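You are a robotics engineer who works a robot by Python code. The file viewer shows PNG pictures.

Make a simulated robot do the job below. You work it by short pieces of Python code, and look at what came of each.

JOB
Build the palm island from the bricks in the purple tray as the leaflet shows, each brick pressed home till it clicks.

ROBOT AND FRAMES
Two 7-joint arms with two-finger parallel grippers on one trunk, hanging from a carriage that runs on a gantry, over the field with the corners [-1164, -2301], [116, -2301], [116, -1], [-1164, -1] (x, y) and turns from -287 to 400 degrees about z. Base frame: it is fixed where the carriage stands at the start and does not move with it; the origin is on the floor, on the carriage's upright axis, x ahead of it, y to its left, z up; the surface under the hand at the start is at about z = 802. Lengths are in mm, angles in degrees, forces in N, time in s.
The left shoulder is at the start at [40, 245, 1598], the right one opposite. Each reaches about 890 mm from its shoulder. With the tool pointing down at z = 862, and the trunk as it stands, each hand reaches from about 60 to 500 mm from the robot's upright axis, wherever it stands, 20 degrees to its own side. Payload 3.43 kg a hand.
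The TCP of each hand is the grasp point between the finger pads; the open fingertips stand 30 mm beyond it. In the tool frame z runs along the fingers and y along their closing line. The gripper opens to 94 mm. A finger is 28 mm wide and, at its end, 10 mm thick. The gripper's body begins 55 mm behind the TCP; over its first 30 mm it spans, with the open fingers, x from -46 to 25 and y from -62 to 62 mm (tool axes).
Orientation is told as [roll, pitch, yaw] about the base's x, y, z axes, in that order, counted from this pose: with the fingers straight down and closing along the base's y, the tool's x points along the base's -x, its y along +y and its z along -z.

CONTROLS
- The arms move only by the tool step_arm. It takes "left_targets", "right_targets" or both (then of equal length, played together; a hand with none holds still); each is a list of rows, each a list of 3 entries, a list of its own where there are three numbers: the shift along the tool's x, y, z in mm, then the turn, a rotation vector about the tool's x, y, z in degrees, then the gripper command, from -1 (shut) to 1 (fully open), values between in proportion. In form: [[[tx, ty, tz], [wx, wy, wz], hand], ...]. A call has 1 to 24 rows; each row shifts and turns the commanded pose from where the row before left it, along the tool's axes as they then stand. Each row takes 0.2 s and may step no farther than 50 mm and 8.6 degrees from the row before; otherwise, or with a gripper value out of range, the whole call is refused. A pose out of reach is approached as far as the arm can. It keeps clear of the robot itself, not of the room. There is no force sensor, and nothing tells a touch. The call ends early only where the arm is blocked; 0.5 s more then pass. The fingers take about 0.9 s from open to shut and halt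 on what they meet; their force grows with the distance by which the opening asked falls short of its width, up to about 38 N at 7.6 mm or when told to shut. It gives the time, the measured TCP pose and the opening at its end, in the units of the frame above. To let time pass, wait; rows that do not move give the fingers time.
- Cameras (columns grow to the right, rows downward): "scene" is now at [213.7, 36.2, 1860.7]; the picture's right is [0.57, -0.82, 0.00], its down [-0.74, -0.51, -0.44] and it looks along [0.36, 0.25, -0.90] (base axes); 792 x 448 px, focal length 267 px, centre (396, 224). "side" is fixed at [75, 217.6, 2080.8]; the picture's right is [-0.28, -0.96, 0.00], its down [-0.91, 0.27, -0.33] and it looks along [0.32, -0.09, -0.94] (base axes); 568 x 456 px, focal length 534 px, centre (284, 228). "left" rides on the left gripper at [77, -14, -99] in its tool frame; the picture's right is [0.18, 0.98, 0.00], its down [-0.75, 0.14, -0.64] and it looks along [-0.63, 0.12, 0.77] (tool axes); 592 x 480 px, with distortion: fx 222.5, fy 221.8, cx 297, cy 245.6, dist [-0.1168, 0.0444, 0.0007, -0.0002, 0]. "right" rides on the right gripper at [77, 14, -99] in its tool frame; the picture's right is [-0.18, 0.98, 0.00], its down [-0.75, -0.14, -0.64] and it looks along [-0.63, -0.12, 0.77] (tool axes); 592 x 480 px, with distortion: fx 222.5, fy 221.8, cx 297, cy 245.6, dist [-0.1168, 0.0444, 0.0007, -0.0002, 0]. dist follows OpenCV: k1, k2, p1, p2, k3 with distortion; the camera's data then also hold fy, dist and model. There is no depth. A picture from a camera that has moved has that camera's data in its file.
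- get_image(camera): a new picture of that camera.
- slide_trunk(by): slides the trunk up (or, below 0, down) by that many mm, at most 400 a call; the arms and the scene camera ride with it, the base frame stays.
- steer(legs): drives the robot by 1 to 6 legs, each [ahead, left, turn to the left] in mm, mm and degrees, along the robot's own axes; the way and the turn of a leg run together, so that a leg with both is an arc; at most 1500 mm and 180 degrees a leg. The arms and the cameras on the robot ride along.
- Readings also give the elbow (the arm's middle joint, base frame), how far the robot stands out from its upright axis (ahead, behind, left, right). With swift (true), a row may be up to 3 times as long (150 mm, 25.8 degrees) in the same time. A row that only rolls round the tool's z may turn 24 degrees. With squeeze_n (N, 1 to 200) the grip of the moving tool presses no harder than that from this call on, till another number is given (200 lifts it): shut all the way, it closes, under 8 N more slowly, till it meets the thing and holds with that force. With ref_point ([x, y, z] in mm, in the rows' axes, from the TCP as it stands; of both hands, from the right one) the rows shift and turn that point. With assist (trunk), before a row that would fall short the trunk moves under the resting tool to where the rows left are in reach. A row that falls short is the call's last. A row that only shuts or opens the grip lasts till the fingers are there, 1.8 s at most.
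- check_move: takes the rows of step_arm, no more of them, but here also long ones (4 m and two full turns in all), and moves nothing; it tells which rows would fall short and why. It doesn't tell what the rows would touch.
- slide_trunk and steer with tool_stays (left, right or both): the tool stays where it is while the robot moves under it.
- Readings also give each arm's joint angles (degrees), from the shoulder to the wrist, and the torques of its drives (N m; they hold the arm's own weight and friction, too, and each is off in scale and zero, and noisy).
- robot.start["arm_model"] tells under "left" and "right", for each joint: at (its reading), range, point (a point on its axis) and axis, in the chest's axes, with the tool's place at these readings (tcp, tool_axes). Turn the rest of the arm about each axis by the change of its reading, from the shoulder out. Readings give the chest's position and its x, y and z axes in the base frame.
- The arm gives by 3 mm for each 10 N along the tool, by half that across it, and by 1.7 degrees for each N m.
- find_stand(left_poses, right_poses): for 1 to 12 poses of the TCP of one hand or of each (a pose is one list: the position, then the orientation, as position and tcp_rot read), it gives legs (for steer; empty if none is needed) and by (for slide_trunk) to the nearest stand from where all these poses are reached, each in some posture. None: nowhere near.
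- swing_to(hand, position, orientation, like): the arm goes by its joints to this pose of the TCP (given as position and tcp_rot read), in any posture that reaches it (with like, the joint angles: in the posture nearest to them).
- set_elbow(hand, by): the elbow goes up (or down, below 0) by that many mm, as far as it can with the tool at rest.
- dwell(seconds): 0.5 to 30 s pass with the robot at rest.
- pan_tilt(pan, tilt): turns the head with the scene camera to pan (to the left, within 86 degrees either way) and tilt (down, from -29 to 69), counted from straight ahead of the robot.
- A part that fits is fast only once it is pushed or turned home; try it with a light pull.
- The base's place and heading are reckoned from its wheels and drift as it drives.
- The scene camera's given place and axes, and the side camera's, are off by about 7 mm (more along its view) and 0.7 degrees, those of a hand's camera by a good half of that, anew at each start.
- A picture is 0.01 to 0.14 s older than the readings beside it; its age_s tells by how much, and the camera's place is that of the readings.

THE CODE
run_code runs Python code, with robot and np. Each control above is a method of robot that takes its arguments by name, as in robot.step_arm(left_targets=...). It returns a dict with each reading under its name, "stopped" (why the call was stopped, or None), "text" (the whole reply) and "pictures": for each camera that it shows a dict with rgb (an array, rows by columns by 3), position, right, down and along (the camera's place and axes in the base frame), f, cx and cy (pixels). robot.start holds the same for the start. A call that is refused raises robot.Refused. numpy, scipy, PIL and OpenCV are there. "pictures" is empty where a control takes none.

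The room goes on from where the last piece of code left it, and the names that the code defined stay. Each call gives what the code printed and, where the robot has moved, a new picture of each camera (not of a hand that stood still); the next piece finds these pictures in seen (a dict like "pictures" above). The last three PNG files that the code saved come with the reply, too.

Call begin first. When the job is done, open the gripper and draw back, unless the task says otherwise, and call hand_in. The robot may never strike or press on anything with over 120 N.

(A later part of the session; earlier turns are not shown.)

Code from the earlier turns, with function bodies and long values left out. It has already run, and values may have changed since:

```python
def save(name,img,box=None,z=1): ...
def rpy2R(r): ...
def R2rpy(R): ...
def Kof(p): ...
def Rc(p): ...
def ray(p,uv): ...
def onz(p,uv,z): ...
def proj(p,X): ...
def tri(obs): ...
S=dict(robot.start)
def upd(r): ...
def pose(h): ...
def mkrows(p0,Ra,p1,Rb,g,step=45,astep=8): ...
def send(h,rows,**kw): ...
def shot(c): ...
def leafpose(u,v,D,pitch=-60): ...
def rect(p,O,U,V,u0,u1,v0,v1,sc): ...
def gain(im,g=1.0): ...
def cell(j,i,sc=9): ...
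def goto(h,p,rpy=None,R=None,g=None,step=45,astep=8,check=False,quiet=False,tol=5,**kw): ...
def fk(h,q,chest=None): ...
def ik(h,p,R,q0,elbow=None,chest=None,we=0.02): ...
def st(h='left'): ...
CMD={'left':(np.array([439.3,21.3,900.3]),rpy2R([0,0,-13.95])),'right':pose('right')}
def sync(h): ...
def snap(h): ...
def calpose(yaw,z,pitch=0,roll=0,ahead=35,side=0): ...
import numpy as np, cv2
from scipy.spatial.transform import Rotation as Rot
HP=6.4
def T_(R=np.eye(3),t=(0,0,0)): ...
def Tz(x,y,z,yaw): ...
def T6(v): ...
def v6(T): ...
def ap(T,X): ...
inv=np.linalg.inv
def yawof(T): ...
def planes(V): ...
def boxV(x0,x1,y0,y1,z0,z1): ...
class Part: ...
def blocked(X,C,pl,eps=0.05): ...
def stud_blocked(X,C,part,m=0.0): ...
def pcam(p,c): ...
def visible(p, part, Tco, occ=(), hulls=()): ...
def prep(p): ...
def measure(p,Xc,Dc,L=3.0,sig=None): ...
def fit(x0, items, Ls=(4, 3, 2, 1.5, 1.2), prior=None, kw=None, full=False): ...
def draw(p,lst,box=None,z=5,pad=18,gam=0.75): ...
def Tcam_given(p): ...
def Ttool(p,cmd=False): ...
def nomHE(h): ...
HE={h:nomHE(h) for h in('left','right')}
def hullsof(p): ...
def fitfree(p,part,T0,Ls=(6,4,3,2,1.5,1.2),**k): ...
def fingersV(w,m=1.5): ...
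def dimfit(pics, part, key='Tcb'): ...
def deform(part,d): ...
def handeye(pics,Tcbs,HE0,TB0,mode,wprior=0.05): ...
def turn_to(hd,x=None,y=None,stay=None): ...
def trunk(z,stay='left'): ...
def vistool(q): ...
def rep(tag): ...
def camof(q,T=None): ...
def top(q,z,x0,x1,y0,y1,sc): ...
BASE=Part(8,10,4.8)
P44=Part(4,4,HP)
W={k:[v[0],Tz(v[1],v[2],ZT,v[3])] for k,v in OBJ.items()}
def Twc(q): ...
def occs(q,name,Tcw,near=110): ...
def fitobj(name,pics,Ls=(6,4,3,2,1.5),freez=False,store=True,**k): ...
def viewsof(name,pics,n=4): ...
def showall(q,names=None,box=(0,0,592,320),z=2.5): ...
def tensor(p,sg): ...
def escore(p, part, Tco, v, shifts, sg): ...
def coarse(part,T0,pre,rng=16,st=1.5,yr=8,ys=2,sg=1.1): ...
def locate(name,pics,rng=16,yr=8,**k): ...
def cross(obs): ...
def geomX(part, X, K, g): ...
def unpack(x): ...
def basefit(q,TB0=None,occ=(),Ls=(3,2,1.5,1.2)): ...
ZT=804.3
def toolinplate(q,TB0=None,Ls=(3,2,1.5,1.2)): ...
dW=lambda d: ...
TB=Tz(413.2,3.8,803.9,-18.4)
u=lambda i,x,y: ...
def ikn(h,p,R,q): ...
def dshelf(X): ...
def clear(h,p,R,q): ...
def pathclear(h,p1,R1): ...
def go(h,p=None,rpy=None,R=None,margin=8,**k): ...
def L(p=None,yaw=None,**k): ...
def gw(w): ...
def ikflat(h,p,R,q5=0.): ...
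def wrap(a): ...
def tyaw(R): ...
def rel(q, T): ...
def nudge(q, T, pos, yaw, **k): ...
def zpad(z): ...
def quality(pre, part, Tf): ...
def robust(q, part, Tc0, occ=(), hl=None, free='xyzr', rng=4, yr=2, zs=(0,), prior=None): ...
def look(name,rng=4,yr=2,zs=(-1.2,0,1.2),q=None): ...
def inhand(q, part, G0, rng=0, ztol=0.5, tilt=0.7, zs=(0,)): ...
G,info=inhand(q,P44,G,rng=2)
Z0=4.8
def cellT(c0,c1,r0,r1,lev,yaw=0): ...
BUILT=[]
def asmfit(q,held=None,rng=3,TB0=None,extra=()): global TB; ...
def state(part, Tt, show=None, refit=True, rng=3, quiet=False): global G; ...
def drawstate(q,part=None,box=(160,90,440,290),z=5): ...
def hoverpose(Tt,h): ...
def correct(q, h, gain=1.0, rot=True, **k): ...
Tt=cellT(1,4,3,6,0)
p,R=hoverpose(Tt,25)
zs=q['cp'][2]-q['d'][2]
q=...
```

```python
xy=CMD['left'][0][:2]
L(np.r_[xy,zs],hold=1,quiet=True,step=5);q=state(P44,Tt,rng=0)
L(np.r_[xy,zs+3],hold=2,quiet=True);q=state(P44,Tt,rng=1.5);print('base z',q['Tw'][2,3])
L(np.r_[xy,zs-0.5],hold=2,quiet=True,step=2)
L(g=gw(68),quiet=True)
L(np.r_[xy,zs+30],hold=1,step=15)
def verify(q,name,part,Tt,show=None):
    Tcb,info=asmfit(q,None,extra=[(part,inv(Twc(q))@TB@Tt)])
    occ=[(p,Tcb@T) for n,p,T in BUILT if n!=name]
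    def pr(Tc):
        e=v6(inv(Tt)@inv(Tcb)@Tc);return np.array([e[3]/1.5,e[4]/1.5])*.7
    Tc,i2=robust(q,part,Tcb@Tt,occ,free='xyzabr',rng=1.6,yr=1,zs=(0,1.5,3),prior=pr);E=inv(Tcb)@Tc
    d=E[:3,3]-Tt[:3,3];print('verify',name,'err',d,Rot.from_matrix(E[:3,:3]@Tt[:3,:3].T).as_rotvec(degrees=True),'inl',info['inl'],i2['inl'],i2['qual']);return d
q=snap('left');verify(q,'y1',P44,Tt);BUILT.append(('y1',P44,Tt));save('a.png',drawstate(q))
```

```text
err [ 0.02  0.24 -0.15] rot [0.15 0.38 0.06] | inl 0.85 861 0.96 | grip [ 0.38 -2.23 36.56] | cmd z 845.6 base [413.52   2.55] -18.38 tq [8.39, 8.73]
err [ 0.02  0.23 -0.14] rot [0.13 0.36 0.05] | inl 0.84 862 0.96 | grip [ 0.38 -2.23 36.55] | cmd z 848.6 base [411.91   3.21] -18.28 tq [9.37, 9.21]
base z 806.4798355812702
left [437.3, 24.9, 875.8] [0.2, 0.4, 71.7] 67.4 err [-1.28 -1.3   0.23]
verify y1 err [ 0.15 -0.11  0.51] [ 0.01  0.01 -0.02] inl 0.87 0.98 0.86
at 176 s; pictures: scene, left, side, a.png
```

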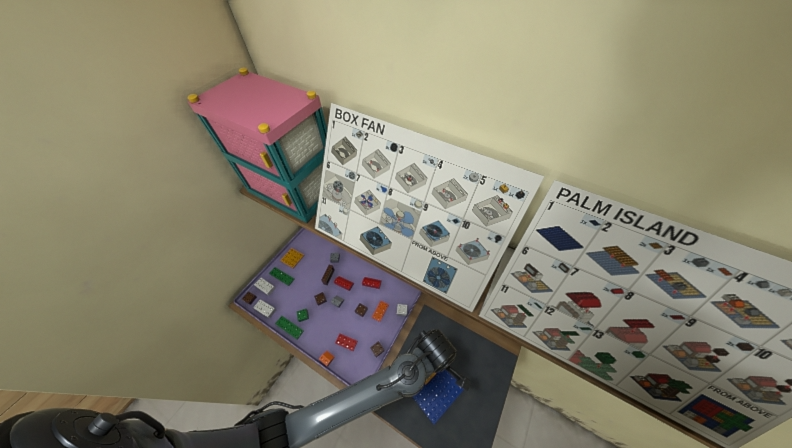

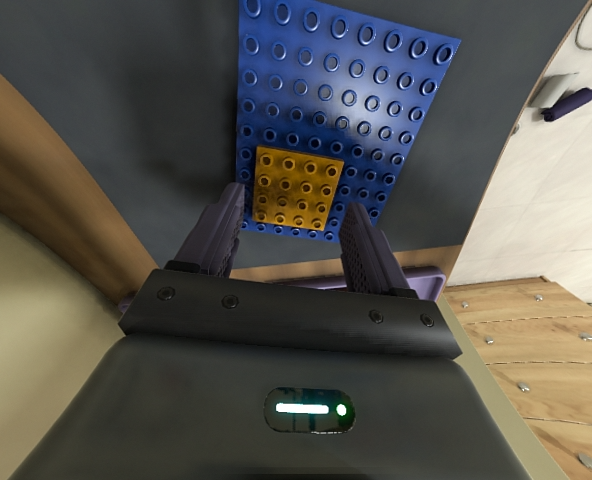

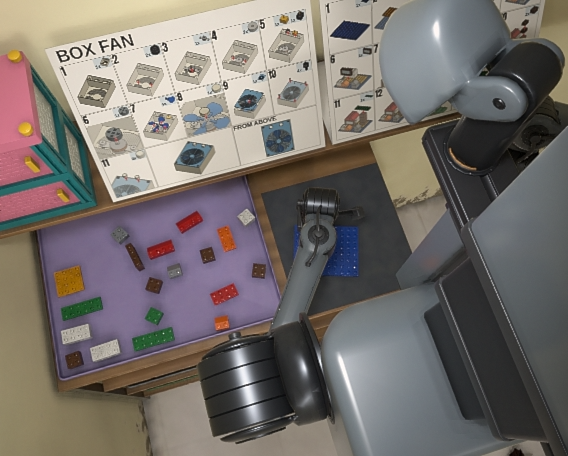

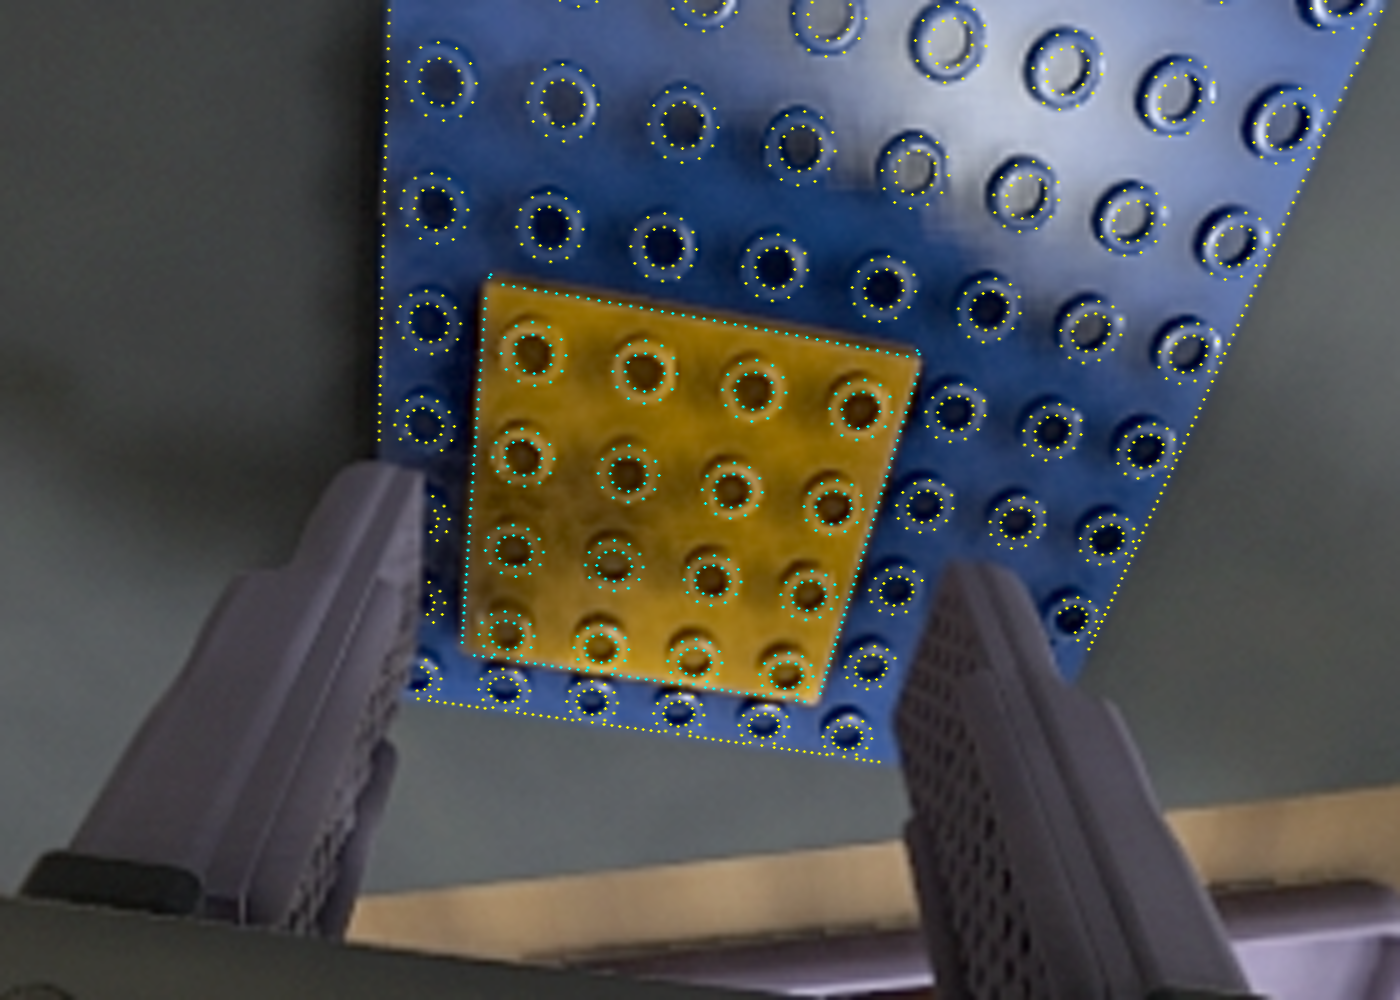

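```python
def need(c,msg):
    if not c: raise RuntimeError(msg)
def pick(name,yawrel,tip,ow,wexp,off=(0,0),hover=866,lift=875,mid=12):
    global G
    part,T=W[name];T=T.copy();T[2,3]=ZT
    L(np.r_[ap(T,[off[0],off[1],0])[:2],hover],yawof(T)+yawrel,g=gw(ow),hold=2,quiet=True)
    q,T=look(name,rng=6,yr=3);need(q['info']['inl']>0.75,'poor fit at hover')
    top=part.h+part.hs
    if hover-ZT-30>top+6:
        nudge(q,T,[off[0],off[1],zpad(top+3)],yawrel,hold=2,quiet=True,step=20);q,T=look(name,rng=2.4,yr=1);need(q['info']['inl']>0.7,'poor fit')
    nudge(q,T,[off[0],off[1],zpad(tip)],yawrel,hold=2,quiet=True,step=8);q,T=look(name,rng=2.4,yr=1)
    p,y=rel(q,T);need(np.abs(p-[off[0],off[1],zpad(tip)]).max()<2.5,'off at grasp')
    if p[2]-zpad(tip)>0.7 or p[2]-zpad(tip)<-0.7:
        L(q['cp']+[0,0,zpad(tip)-p[2]],hold=2,quiet=True);q,T=look(name,rng=1.6,yr=1)
    L(g=-1,quiet=True);q,T=look(name,rng=2.4,yr=2);need(abs(q['w']-wexp)<2.5,'odd width')
    G=inv(Ttool(q))@T;G0=G.copy()
    L(np.r_[CMD['left'][0][:2],lift],step=12,hold=1,quiet=True)
    q=snap('left');G,info=inhand(q,part,G,rng=1.6);W.pop(name)
    save('a.png',draw(q,[(part,inv(HE['left'])@G,(),hullsof(q))],box=(210,130,390,280),z=5));return q
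trunk(1430)
L([420,180,890],72);L([420,400,890],80);L([425,600,874],90)
trunk(1395)
print(S['left_joint angles'],pathclear('left',np.array([513,627,866.]),rpy2R([0,0,91.4])))
q=pick('y2',90,6.9,70,56.3);print(q['q'])
```

```text
left [418.3, 180.6, 889.9] [-0.1, 0.1, 72.0] 67.4 err [-1.7  0.6 -0.1]
left [418.1, 398.8, 888.1] [0.0, -0.1, 80.0] 67.4 err [-1.9 -1.2 -1.9]
left [422.7, 601.4, 873.4] [0.1, 0.1, 90.0] 67.4 err [-2.3  1.4 -0.6]
trunk [69.9, -1.2, 1394.4] [422.6, 599.7, 874.8] [9.0, 10.3, 46.2, 79.9, 5.7, -93.5, 37.2]
[9.0, 10.3, 46.2, 79.9, 5.7, -93.5, 37.2] (np.float64(18.244244110302745), np.float64(11.017910613129061), np.float64(0.031211775451200695), array([ 23.66,  19.79,  38.85,  54.6 ,   6.71, -85.04,  41.83]))
y2 tool in part [-0.18  0.53 61.45] 89.91 inl 0.97 qual 0.85 403 z 804.2 w 70.6
y2 tool in part [-0.18 -0.81 43.32] 89.94 inl 0.95 qual 0.8 386 z 803.0 w 70.6
y2 tool in part [-0.39  0.28 37.66] 89.98 inl 0.97 qual 0.82 390 z 803.3 w 70.6
y2 tool in part [ 0.48  0.3  36.3 ] 89.94 inl 0.96 qual 0.81 388 z 804.6 w 70.6
y2 tool in part [ 0.32  0.47 37.93] 89.86 inl 0.95 qual 0.79 322 z 804.2 w 56.5
  held: tool in part [ 0.44  0.53 38.14] [ 0.19  0.34 89.88] inl 0.92 qual 0.74 w 56.5
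[23.6, 19.7, 38.9, 56.0, 7.7, -86.4, 40.8]
at 188 s; pictures: scene, right, left, side, a.png
```

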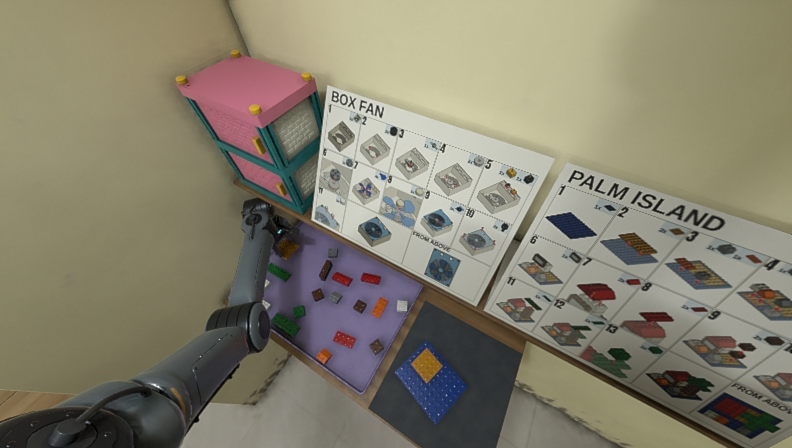

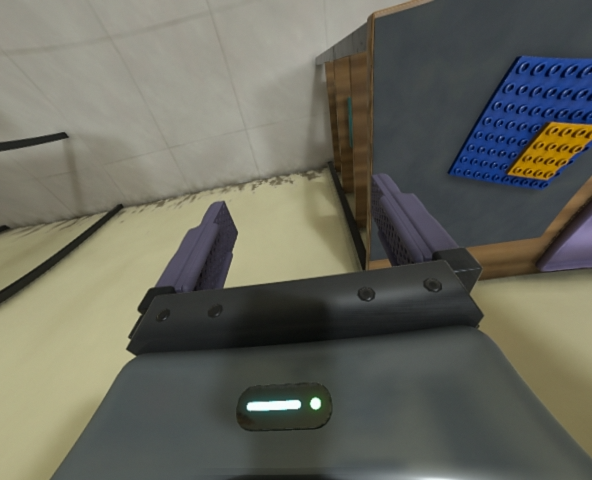

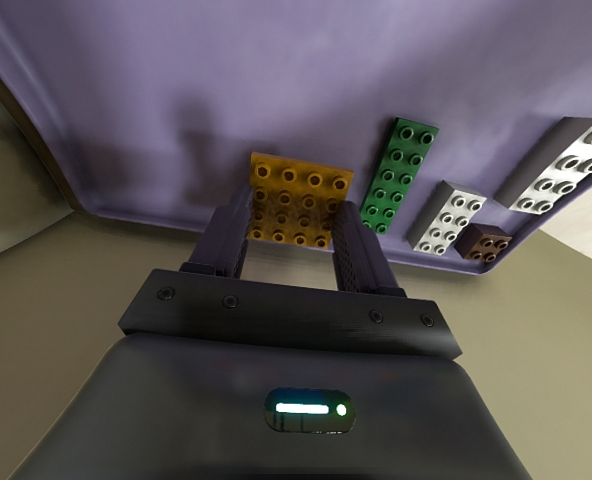

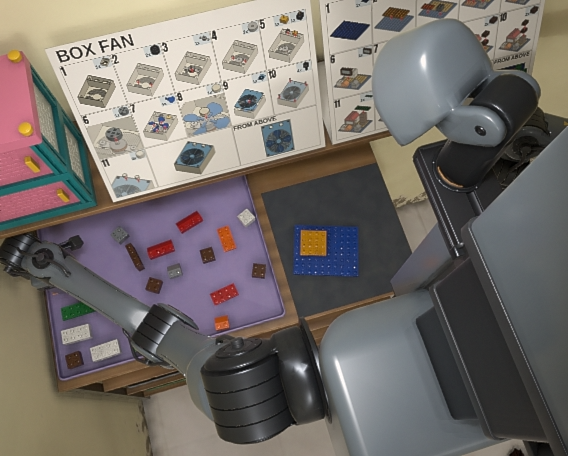

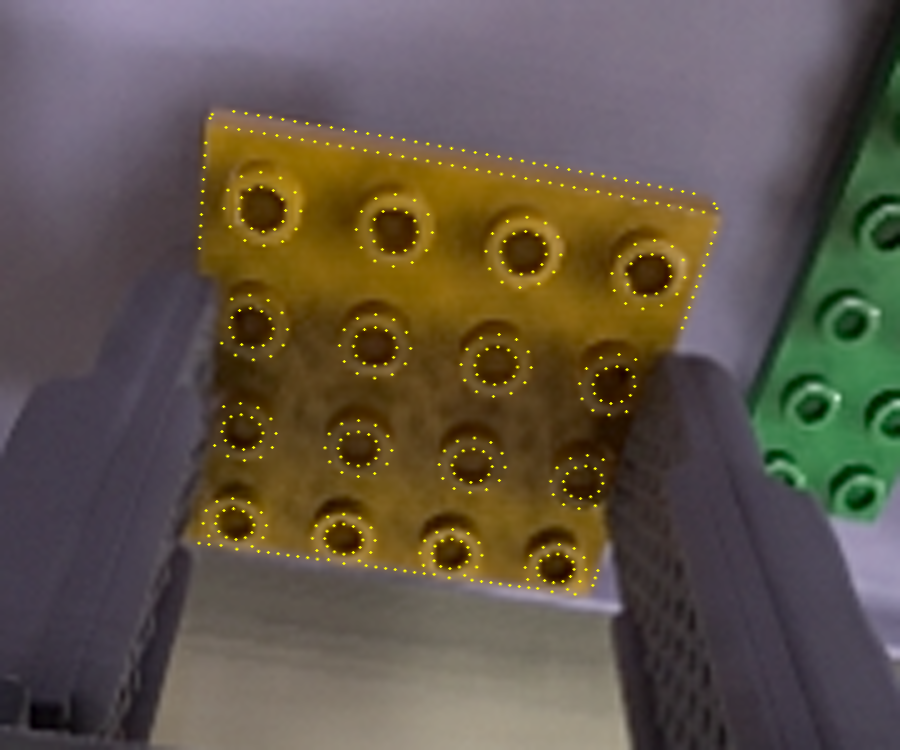

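```python
def approach(part,Tt,h=22):
    p,R=hoverpose(Tt,h);R=rpy2R([0,0,tyaw(R)])
    if CMD['left'][0][2]>p[2]+5: go('left',np.r_[p[:2],CMD['left'][0][2]],R=R,quiet=True,step=35)
    go('left',p,R=R,hold=2,quiet=True,step=25)
    q=state(part,Tt,rng=4.5);need(q['ok'] and np.abs(q['d'][:2]).max()<6,'poor fit over the place');return q
def align(q,part,Tt,h=6.5,tol=0.5,bias=(0,0)):
    b=np.array([bias[0],bias[1],0.]);q['d']=q['d']-b
    correct(q,h+3,gain=0.8,step=10);q=state(part,Tt);need(q['ok'],'poor fit');q['d']=q['d']-b
    for i in range(6):
        correct(q,h,gain=0.55,rot=abs(q['rv'][2])>0.3 or np.abs(q['rv'][:2]).max()>0.8);q=state(part,Tt,rng=1.5);need(q['ok'],'poor fit');q['d']=q['d']-b
        if np.abs(q['d'][:2]).max()<tol and abs(q['rv'][2])<0.5: break
    return q
def press(q,part,Tt,maxo=20,first=-3,stp=2.5):
    global zs
    zs=q['cp'][2]-q['d'][2];xy=CMD['left'][0][:2];g0=inv(G)[2,3]
    L(np.r_[xy,zs+2],hold=2,quiet=True,step=2);q=state(part,Tt,rng=1.5)
    need(np.abs(q['d'][:2]).max()<0.9 and q['d'][2]<4.3,'not on the studs')
    for h in np.arange(first,-maxo-.1,-stp):
        L(np.r_[xy,zs+h],hold=2,quiet=True,tol=maxo+8,step=2.5);print('%5.1f'%h,end=' ');q=state(part,Tt,rng=1.5)
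        if q['d'][2]<1.1: break
    click=q['d'][2]<1.1
    if click:
        L(np.r_[xy,zs+h-2.5],hold=2,quiet=True,tol=maxo+10);print('more ',end=' ');q=state(part,Tt,rng=0)
    zs=zs-(g0-inv(G)[2,3])
    L(np.r_[xy,zs-0.5],hold=2,quiet=True,step=5,tol=8);print('eased',end=' ');q=state(part,Tt,rng=1.5)
    print('CLICK' if click else 'NO CLICK');return click,q
def finish(name,part,Tt,ow,up=30,pull=True,show='a.png'):
    xy=CMD['left'][0][:2]
    if pull:
        L(np.r_[xy,zs+2.5],hold=2,quiet=True,step=1.5);print('pull ',end=' ');q=state(part,Tt,rng=1.5);print('   base z %.1f'%q['Tw'][2,3]);need(q['d'][2]<1.3,'came off')
        L(np.r_[xy,zs-0.3],hold=2,quiet=True,step=1.5)
    L(g=gw(ow),quiet=True);L(np.r_[xy,zs+up],hold=2,step=12,quiet=True)
    q=snap('left');d=verify(q,name,part,Tt);BUILT.append((name,part,Tt));save(show,drawstate(q,box=(140,50,460,290),z=4));return q
Tt=cellT(5,8,3,6,0)
L([425,590,875],step=30);trunk(1430);L([420,500,890],85,step=35);L([420,180,895],72,step=35)
q=approach(P44,Tt);q=align(q,P44,Tt,h=8,bias=(0,-0.2));save('b.png',drawstate(q,P44))
```

```text
left [424.0, 591.2, 873.5] [-0.1, 0.1, 91.4] 56.5 err [-1.   1.2 -1.5]
trunk [70.3, -1.1, 1430.6] [425.7, 589.7, 875.1] [9.5, 9.4, 46.0, 74.7, 6.6, -88.1, 38.1]
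left [420.9, 499.0, 888.6] [-0.2, -0.2, 85.4] 56.5 err [ 0.9 -1.  -1.4]
left [421.5, 179.3, 893.8] [0.2, 0.0, 72.0] 56.5 err [ 1.5 -0.7 -1.2]
err [ 3.48  0.04 21.51] rot [ 0.2  -0.12  0.4 ] | inl 0.93 517 0.93 | grip [ 0.37  0.71 37.92] | cmd z 868.8 base [412.6    2.34] -18.06 tq [8.27, 9.62]
err [ 0.26 -0.28 11.74] rot [ 0.2   0.02 -0.06] | inl 0.94 502 0.95 | grip [ 0.3   0.69 37.89] | cmd z 858.3 base [412.19   2.22] -18.06 tq [8.17, 9.4]
err [ 0.04 -0.33  7.48] rot [ 0.17  0.05 -0.07] | inl 0.97 484 0.94 | grip [ 0.29  0.65 37.91] | cmd z 854.6 base [412.18   3.59] -18.03 tq [8.14, 9.53]
at 198 s; pictures: scene, right, left, side, b.png
```

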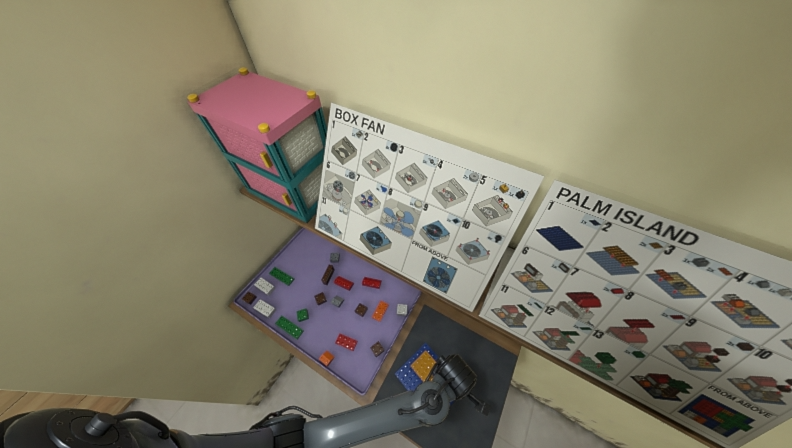

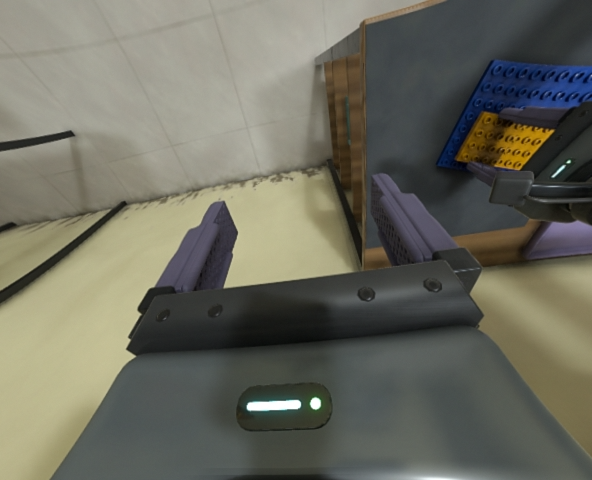

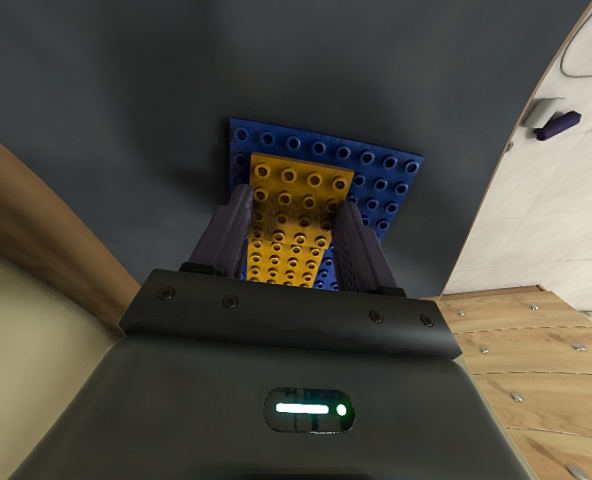

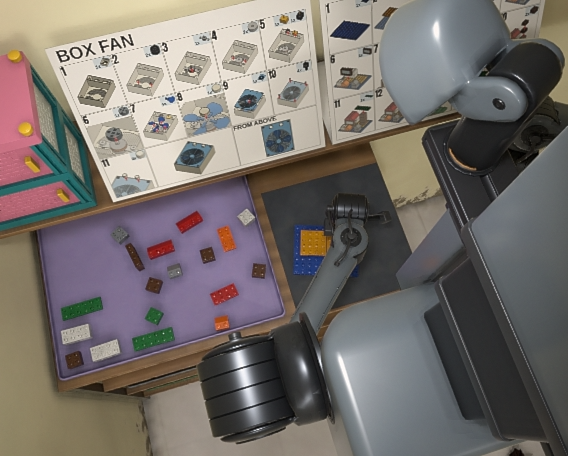

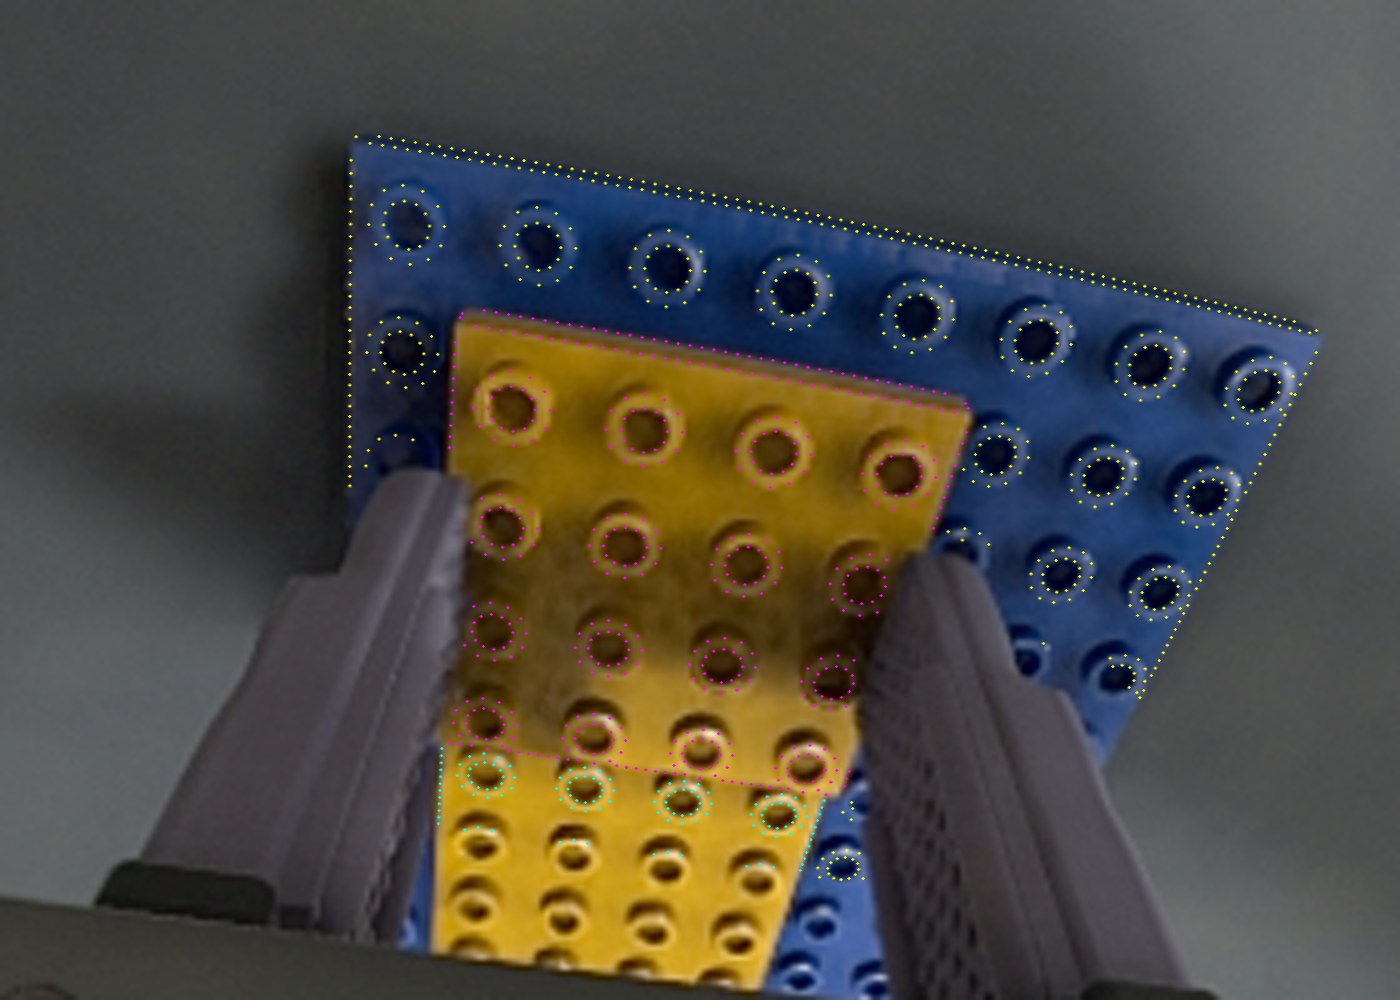

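```python
ok,q=press(q,P44,Tt)
if ok: q=finish('y2',P44,Tt,68)
```

```text
err [-0.08  0.2   3.01] rot [ 0.24  0.18 -0.  ] | inl 0.95 474 0.94 | grip [ 0.26  0.66 37.91] | cmd z 849.1 base [413.22   1.68] -18.20 tq [8.08, 8.34]
 -3.0 err [-0.07  0.17  2.8 ] rot [0.13 0.17 0.01] | inl 0.95 466 0.94 | grip [ 0.28  0.66 37.9 ] | cmd z 844.1 base [413.29   1.65] -18.20 tq [5.68, 4.66]
 -5.5 err [-0.05  0.14  2.73] rot [ 0.17  0.24 -0.01] | inl 0.95 473 0.94 | grip [ 0.31  0.68 37.88] | cmd z 841.6 base [413.31   1.6 ] -18.20 tq [5.42, 3.4]
 -8.0 err [-0.07  0.39  2.25] rot [0.27 0.36 0.02] | inl 0.95 469 0.95 | grip [ 0.37  0.41 37.15] | cmd z 839.1 base [412.45   2.4 ] -18.12 tq [5.06, 2.68]
-10.5 err [-0.06  0.32  2.3 ] rot [0.25 0.35 0.02] | inl 0.95 464 0.95 | grip [ 0.36  0.46 36.84] | cmd z 836.6 base [412.45   2.35] -18.11 tq [3.3, 0.23]
-13.0 err [-0.03  0.25  2.25] rot [ 0.16  0.35 -0.  ] | inl 0.96 467 0.94 | grip [ 0.36  0.47 36.65] | cmd z 834.1 base [412.56   2.35] -18.11 tq [2.82, -1.14]
-15.5 err [-0.06  0.24  1.91] rot [ 0.11  0.41 -0.  ] | inl 0.96 462 0.95 | grip [ 0.39  0.46 36.54] | cmd z 831.6 base [413.92   1.75] -18.12 tq [2.08, -3.29]
-18.0 err [-0.05  0.21 -0.77] rot [-0.16  0.28  0.02] | inl 0.92 490 0.93 | grip [ 0.42  0.35 36.55] | cmd z 829.1 base [412.89   2.45] -18.14 tq [2.31, -2.51]
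more  err [-0.02  0.15 -0.75] rot [-0.32  0.24  0.01] | inl 0.93 497 0.94 | grip [ 0.44  0.31 36.51] | cmd z 826.6 base [412.99   2.37] -18.13 tq [1.21, -4.28]
eased err [-0.06  0.13 -0.63] rot [-0.33  0.03 -0.01] | inl 0.92 488 0.94 | grip [ 0.45  0.29 36.51] | cmd z 845.2 base [412.07   2.87] -18.11 tq [8.67, 9.74]
CLICK
pull  err [-0.06  0.11 -0.61] rot [-0.36  0.03 -0.01] | inl 0.92 480 0.94 | grip [ 0.44  0.3  36.49] | cmd z 848.2 base [411.99   1.78] -18.12 tq [8.79, 9.23]
   base z 807.0
verify y2 err [ 0.12 -0.13  0.22] [-0.01 -0.46 -0.07] inl 0.94 0.98 0.85
at 210 s; pictures: scene, left, side, a.png
```

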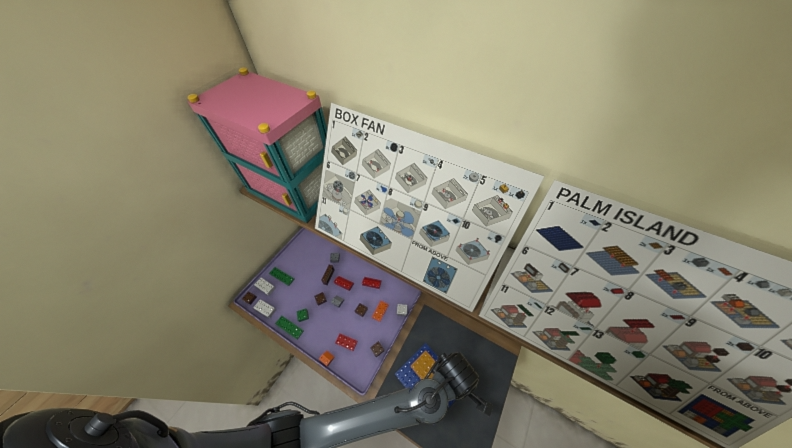

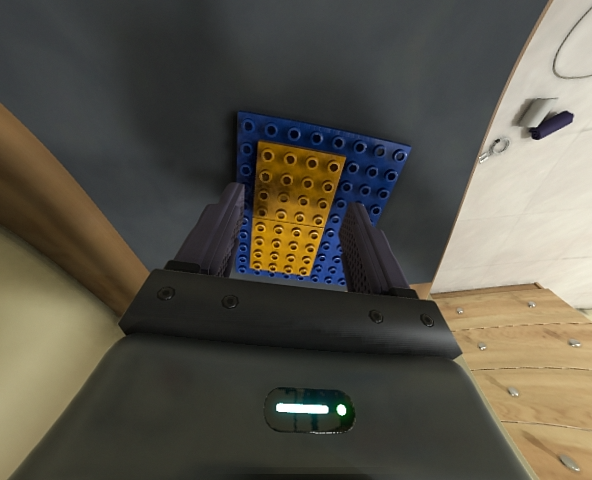

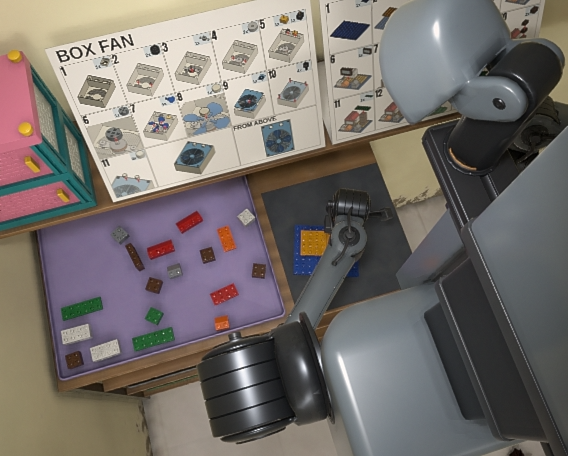

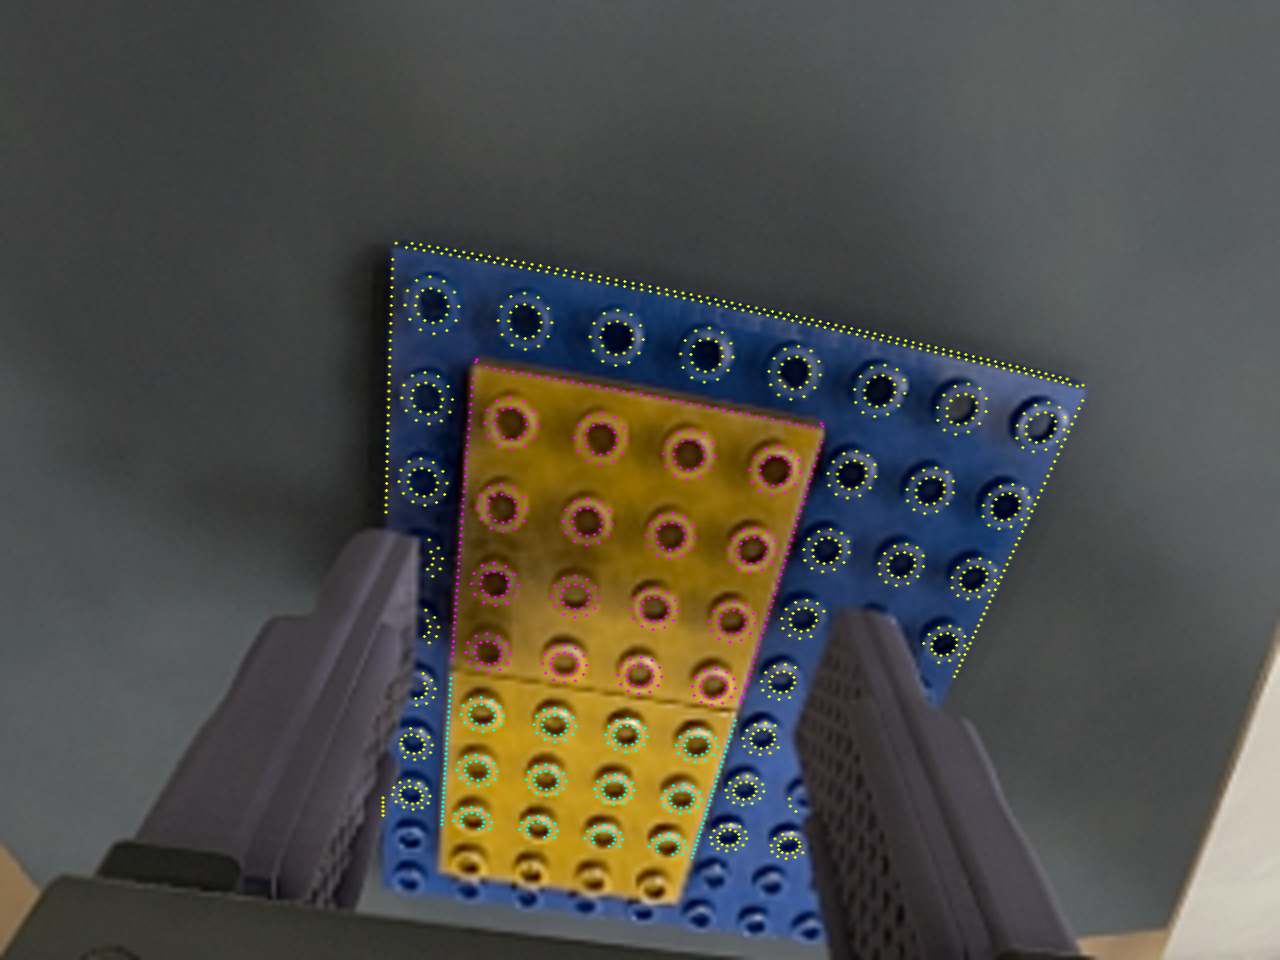

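```python
L([420,-20,890],72,quiet=True);L([420,200,890],72,quiet=True);L([425,400,890],72,quiet=True);L([430,545,874],65,g=gw(44))
trunk(1385)
print(S['left_joint angles'],pathclear('left',np.array([590,540,868.]),rpy2R([0,0,40])))
L([590,540,868],40,step=35);print(S['left_joint angles'])
q=pick('gb',0,8,44,31,hover=866,lift=872);print(q['q'])
```

```text
left [429.6, 544.6, 872.2] [0.0, 0.1, 65.3] 44.3 err [-0.4 -0.4 -1.8]
trunk [70.5, -1.0, 1387.1] [429.3, 544.2, 872.6] [5.9, 4.8, 44.6, 88.5, -6.3, -96.1, 26.7]
[5.9, 4.8, 44.6, 88.5, -6.3, -96.1, 26.7] (np.float64(-5.193509140901142), np.float64(73.27657004985281), np.float64(0.02240901044710397), array([ 27.5 ,  17.45,  28.15,  53.42, -12.35, -85.5 ,  19.58]))
Traceback (most recent call last):
  File "code54", line 5, in <module>
    L([590,540,868],40,step=35);print(S['left_joint angles'])
    ~^^^^^^^^^^^^^^^^^^^^^^^^^^
  File "code39", line 29, in L
    def L(p=None,yaw=None,**k): return go('left',p,None if yaw is None else [0,0,yaw],**k)
                                       ~~^^^^^^^^^^^^^^^^^^^^^^^^^^^^^^^^^^^^^^^^^^^^^^^^^
  File "code39", line 27, in go
    if min(a,b)<margin or e>3: raise RuntimeError(f'not moved: shelf {a:.0f} wall {b:.0f} ik {e:.1f} q {q}')
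                               ^^^^^^^^^^^^^^^^^^^^^^^^^^^^^^^^^^^^^^^^^^^^^^^^^^^^^^^^^^^^^^^^^^^^^^^^^^^^^
RuntimeError: not moved: shelf -5 wall 73 ik 0.0 q [ 27.5   17.45  28.15  53.42 -12.35 -85.5   19.58]
at 216 s; pictures: scene, right, left, side
```

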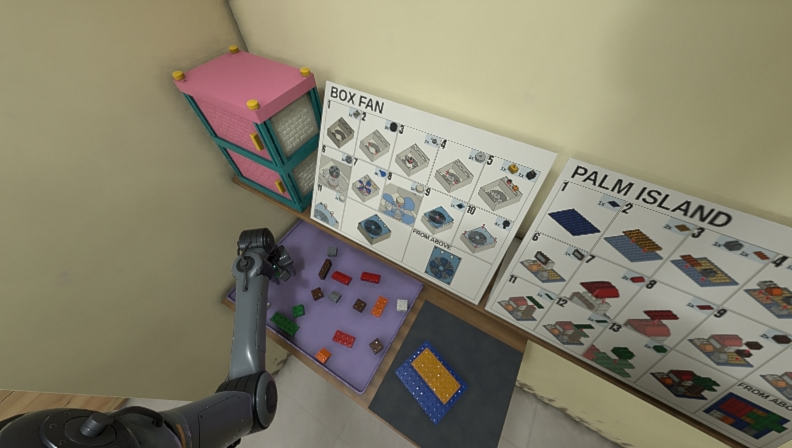

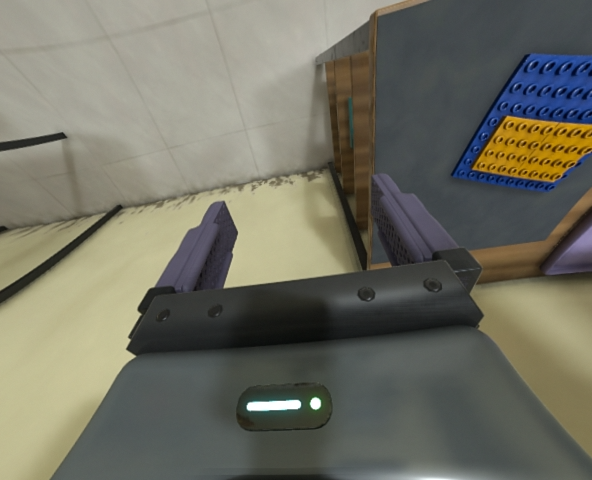

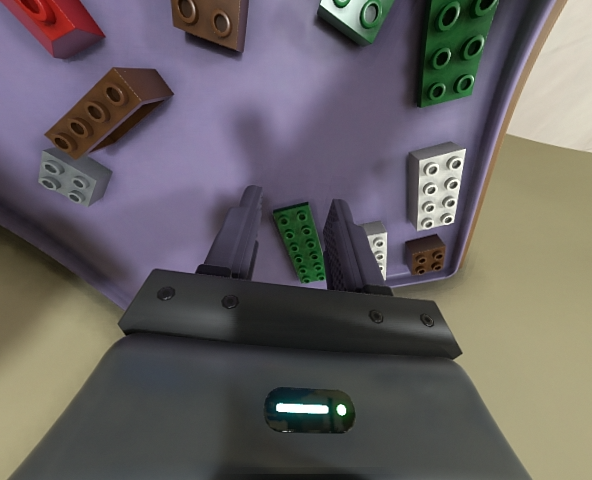

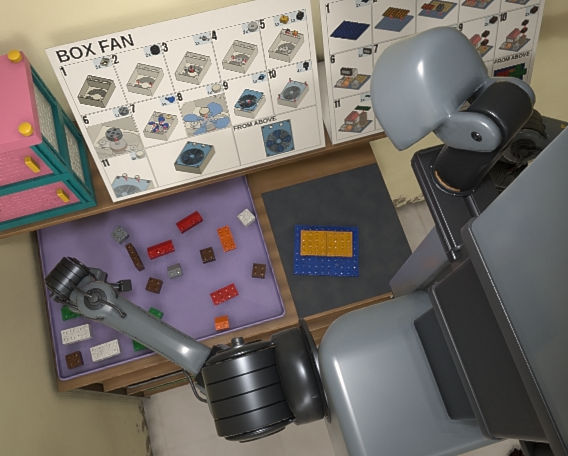

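```python
def lean(yaw,a): return Rot.from_euler('z',yaw,degrees=True).as_matrix()@rpy2R([0,-a,0])
go('left',[480,540,878],R=lean(35,20))
go('left',[585,535,874],R=lean(31.7,20),step=35)
go('left',[591,486,870],R=lean(31.7,20),step=25,hold=2)
q,T=look('gb',rng=6,yr=3);save('a.png',showall(q,['gb'],box=(200,100,400,290),z=5))
print(q['q'],fk('left',q['q'])[2][3:6])
for z in(860,856,850,842): print(z,pathclear('left',np.array([591,486,z*1.]),lean(31.7,0))[:3])
```

```text
left [480.5, 539.9, 877.8] [0.1, -20.0, 34.7] 44.3 err [ 0.5 -0.1 -0.2]
left [585.9, 535.9, 874.5] [0.2, -20.3, 31.8] 44.3 err [0.9 0.9 0.5]
left [592.7, 486.4, 869.6] [0.2, -20.4, 31.7] 44.3 err [ 1.7  0.4 -0.4]
gb tool in part [-0.23 -0.06 65.43] 0.18 inl 0.9 qual 0.66 116 z 804.2 w 44.3
[10.6, 10.6, 21.0, 78.3, -7.3, -71.9, 17.4] [[ 200.15  318.47 1067.2 ]
 [ 461.29  430.06 1046.21]
 [ 536.63  450.62 1047.91]]
860 (np.float64(5.271293607034906), np.float64(126.56990417214399), np.float64(0.1722338468901499))
856 (np.float64(8.303959268226649), np.float64(126.56990417214399), np.float64(0.1834304141095165))
850 (np.float64(12.834949124352278), np.float64(126.56990417214399), np.float64(0.20345097368854698))
842 (np.float64(18.840231769997075), np.float64(126.56990417214399), np.float64(0.23743520967679219))
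at 220 s; pictures: scene, left, side, a.png
```

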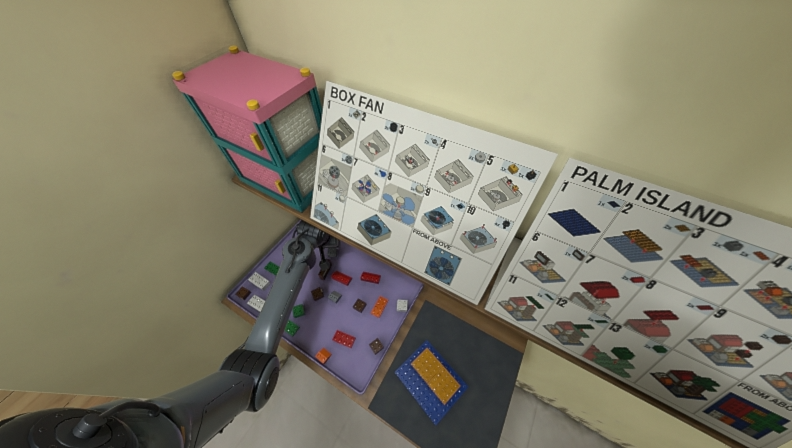

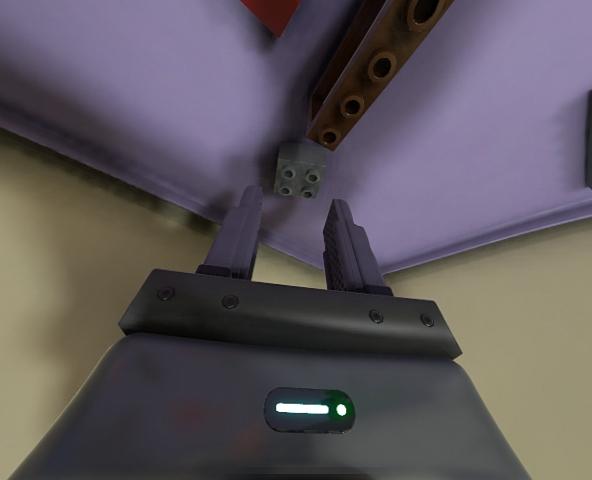

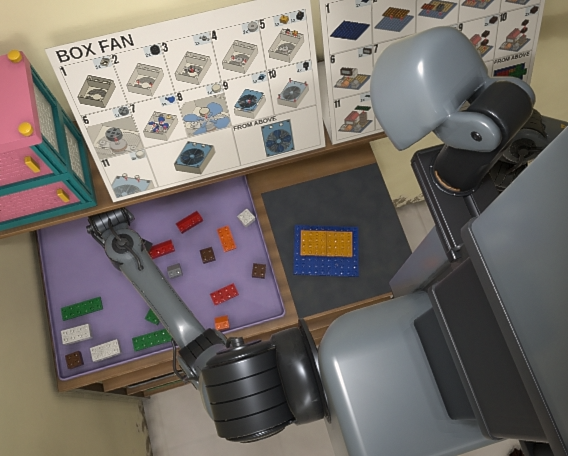

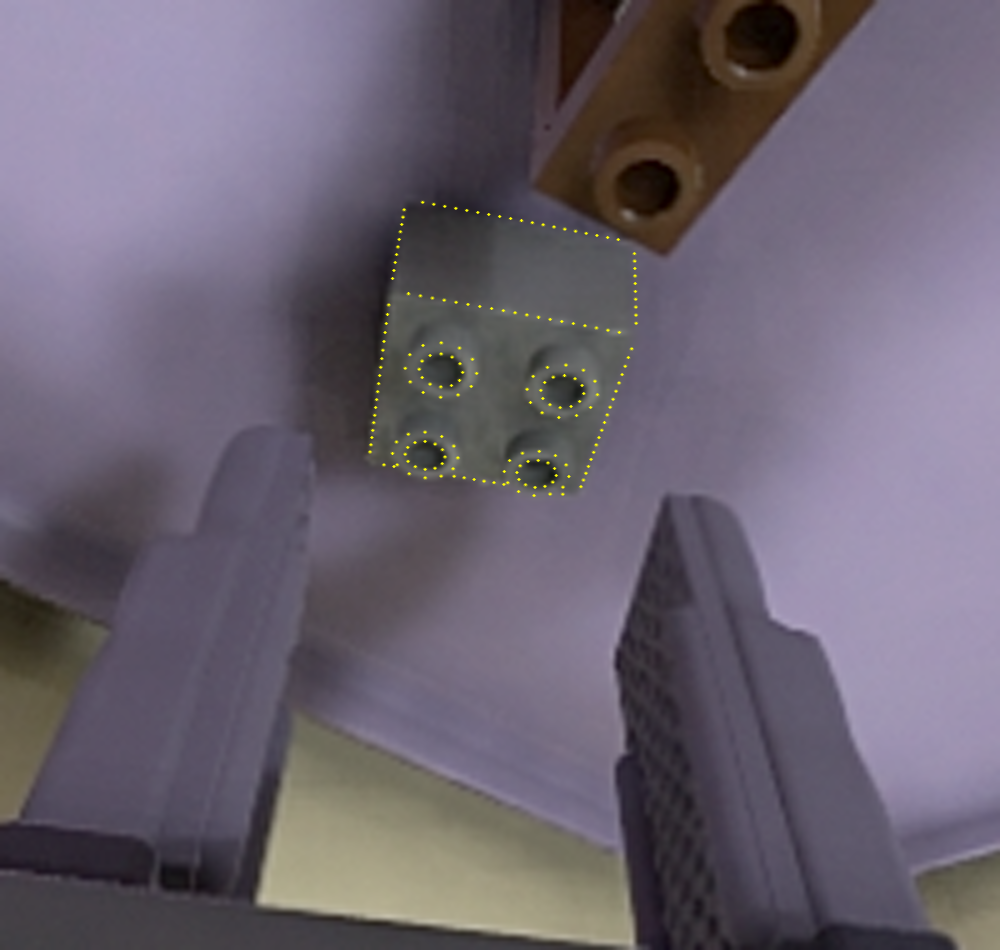

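```python
c=W['gb'][1][:2,3]-(q['tcp']-q['cp'])[:2]
go('left',np.r_[c,858],R=lean(31.7,15),step=10,quiet=True)
go('left',np.r_[c,852],R=lean(31.7,0),astep=5,hold=1)
q=pick('gb',0,8,44,31,hover=852,lift=853);print(q['q'])
go('left',[590,500,862],R=lean(31.7,15),step=10)
go('left',[580,535,872],R=lean(33,20),step=25)
go('left',[470,540,885],R=lean(50,15),step=35)
L([425,520,885],70);trunk(1430)
```

```text
left [590.4, 487.4, 852.3] [-0.2, 0.0, 31.6] 44.3 err [-0.77  1.23  0.3 ]
gb tool in part [ 0.48  1.3  47.85] -0.28 inl 0.87 qual 0.65 116 z 804.5 w 44.3
gb tool in part [ 0.47 -0.75 38.13] -0.18 inl 0.93 qual 0.7 125 z 804.0 w 44.3
gb tool in part [ 0.44 -0.24 38.01] -0.61 inl 0.83 qual 0.55 76 z 804.0 w 30.5
  held: tool in part [-0.   -0.3  38.33] [-0.13 -0.13 -0.8 ] inl 0.87 qual 0.62 w 30.5
[24.1, 12.6, 24.9, 59.0, -10.4, -85.9, 14.3]
left [590.3, 500.6, 861.0] [-0.1, -14.9, 31.8] 30.5 err [ 0.3  0.6 -1. ]
left [580.2, 536.7, 872.5] [-0.4, -20.2, 33.1] 30.5 err [0.2 1.7 0.5]
left [468.9, 541.9, 884.4] [0.0, -15.2, 50.0] 30.5 err [-1.1  1.9 -0.6]
left [425.2, 519.8, 884.6] [-0.2, 0.2, 69.7] 30.5 err [ 0.2 -0.2 -0.4]
trunk [69.6, 0.2, 1425.0] [424.3, 521.4, 884.5] [3.3, 2.7, 40.5, 88.2, 4.8, -92.5, 24.3]
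at 232 s; pictures: scene, right, left, side, a.png
```

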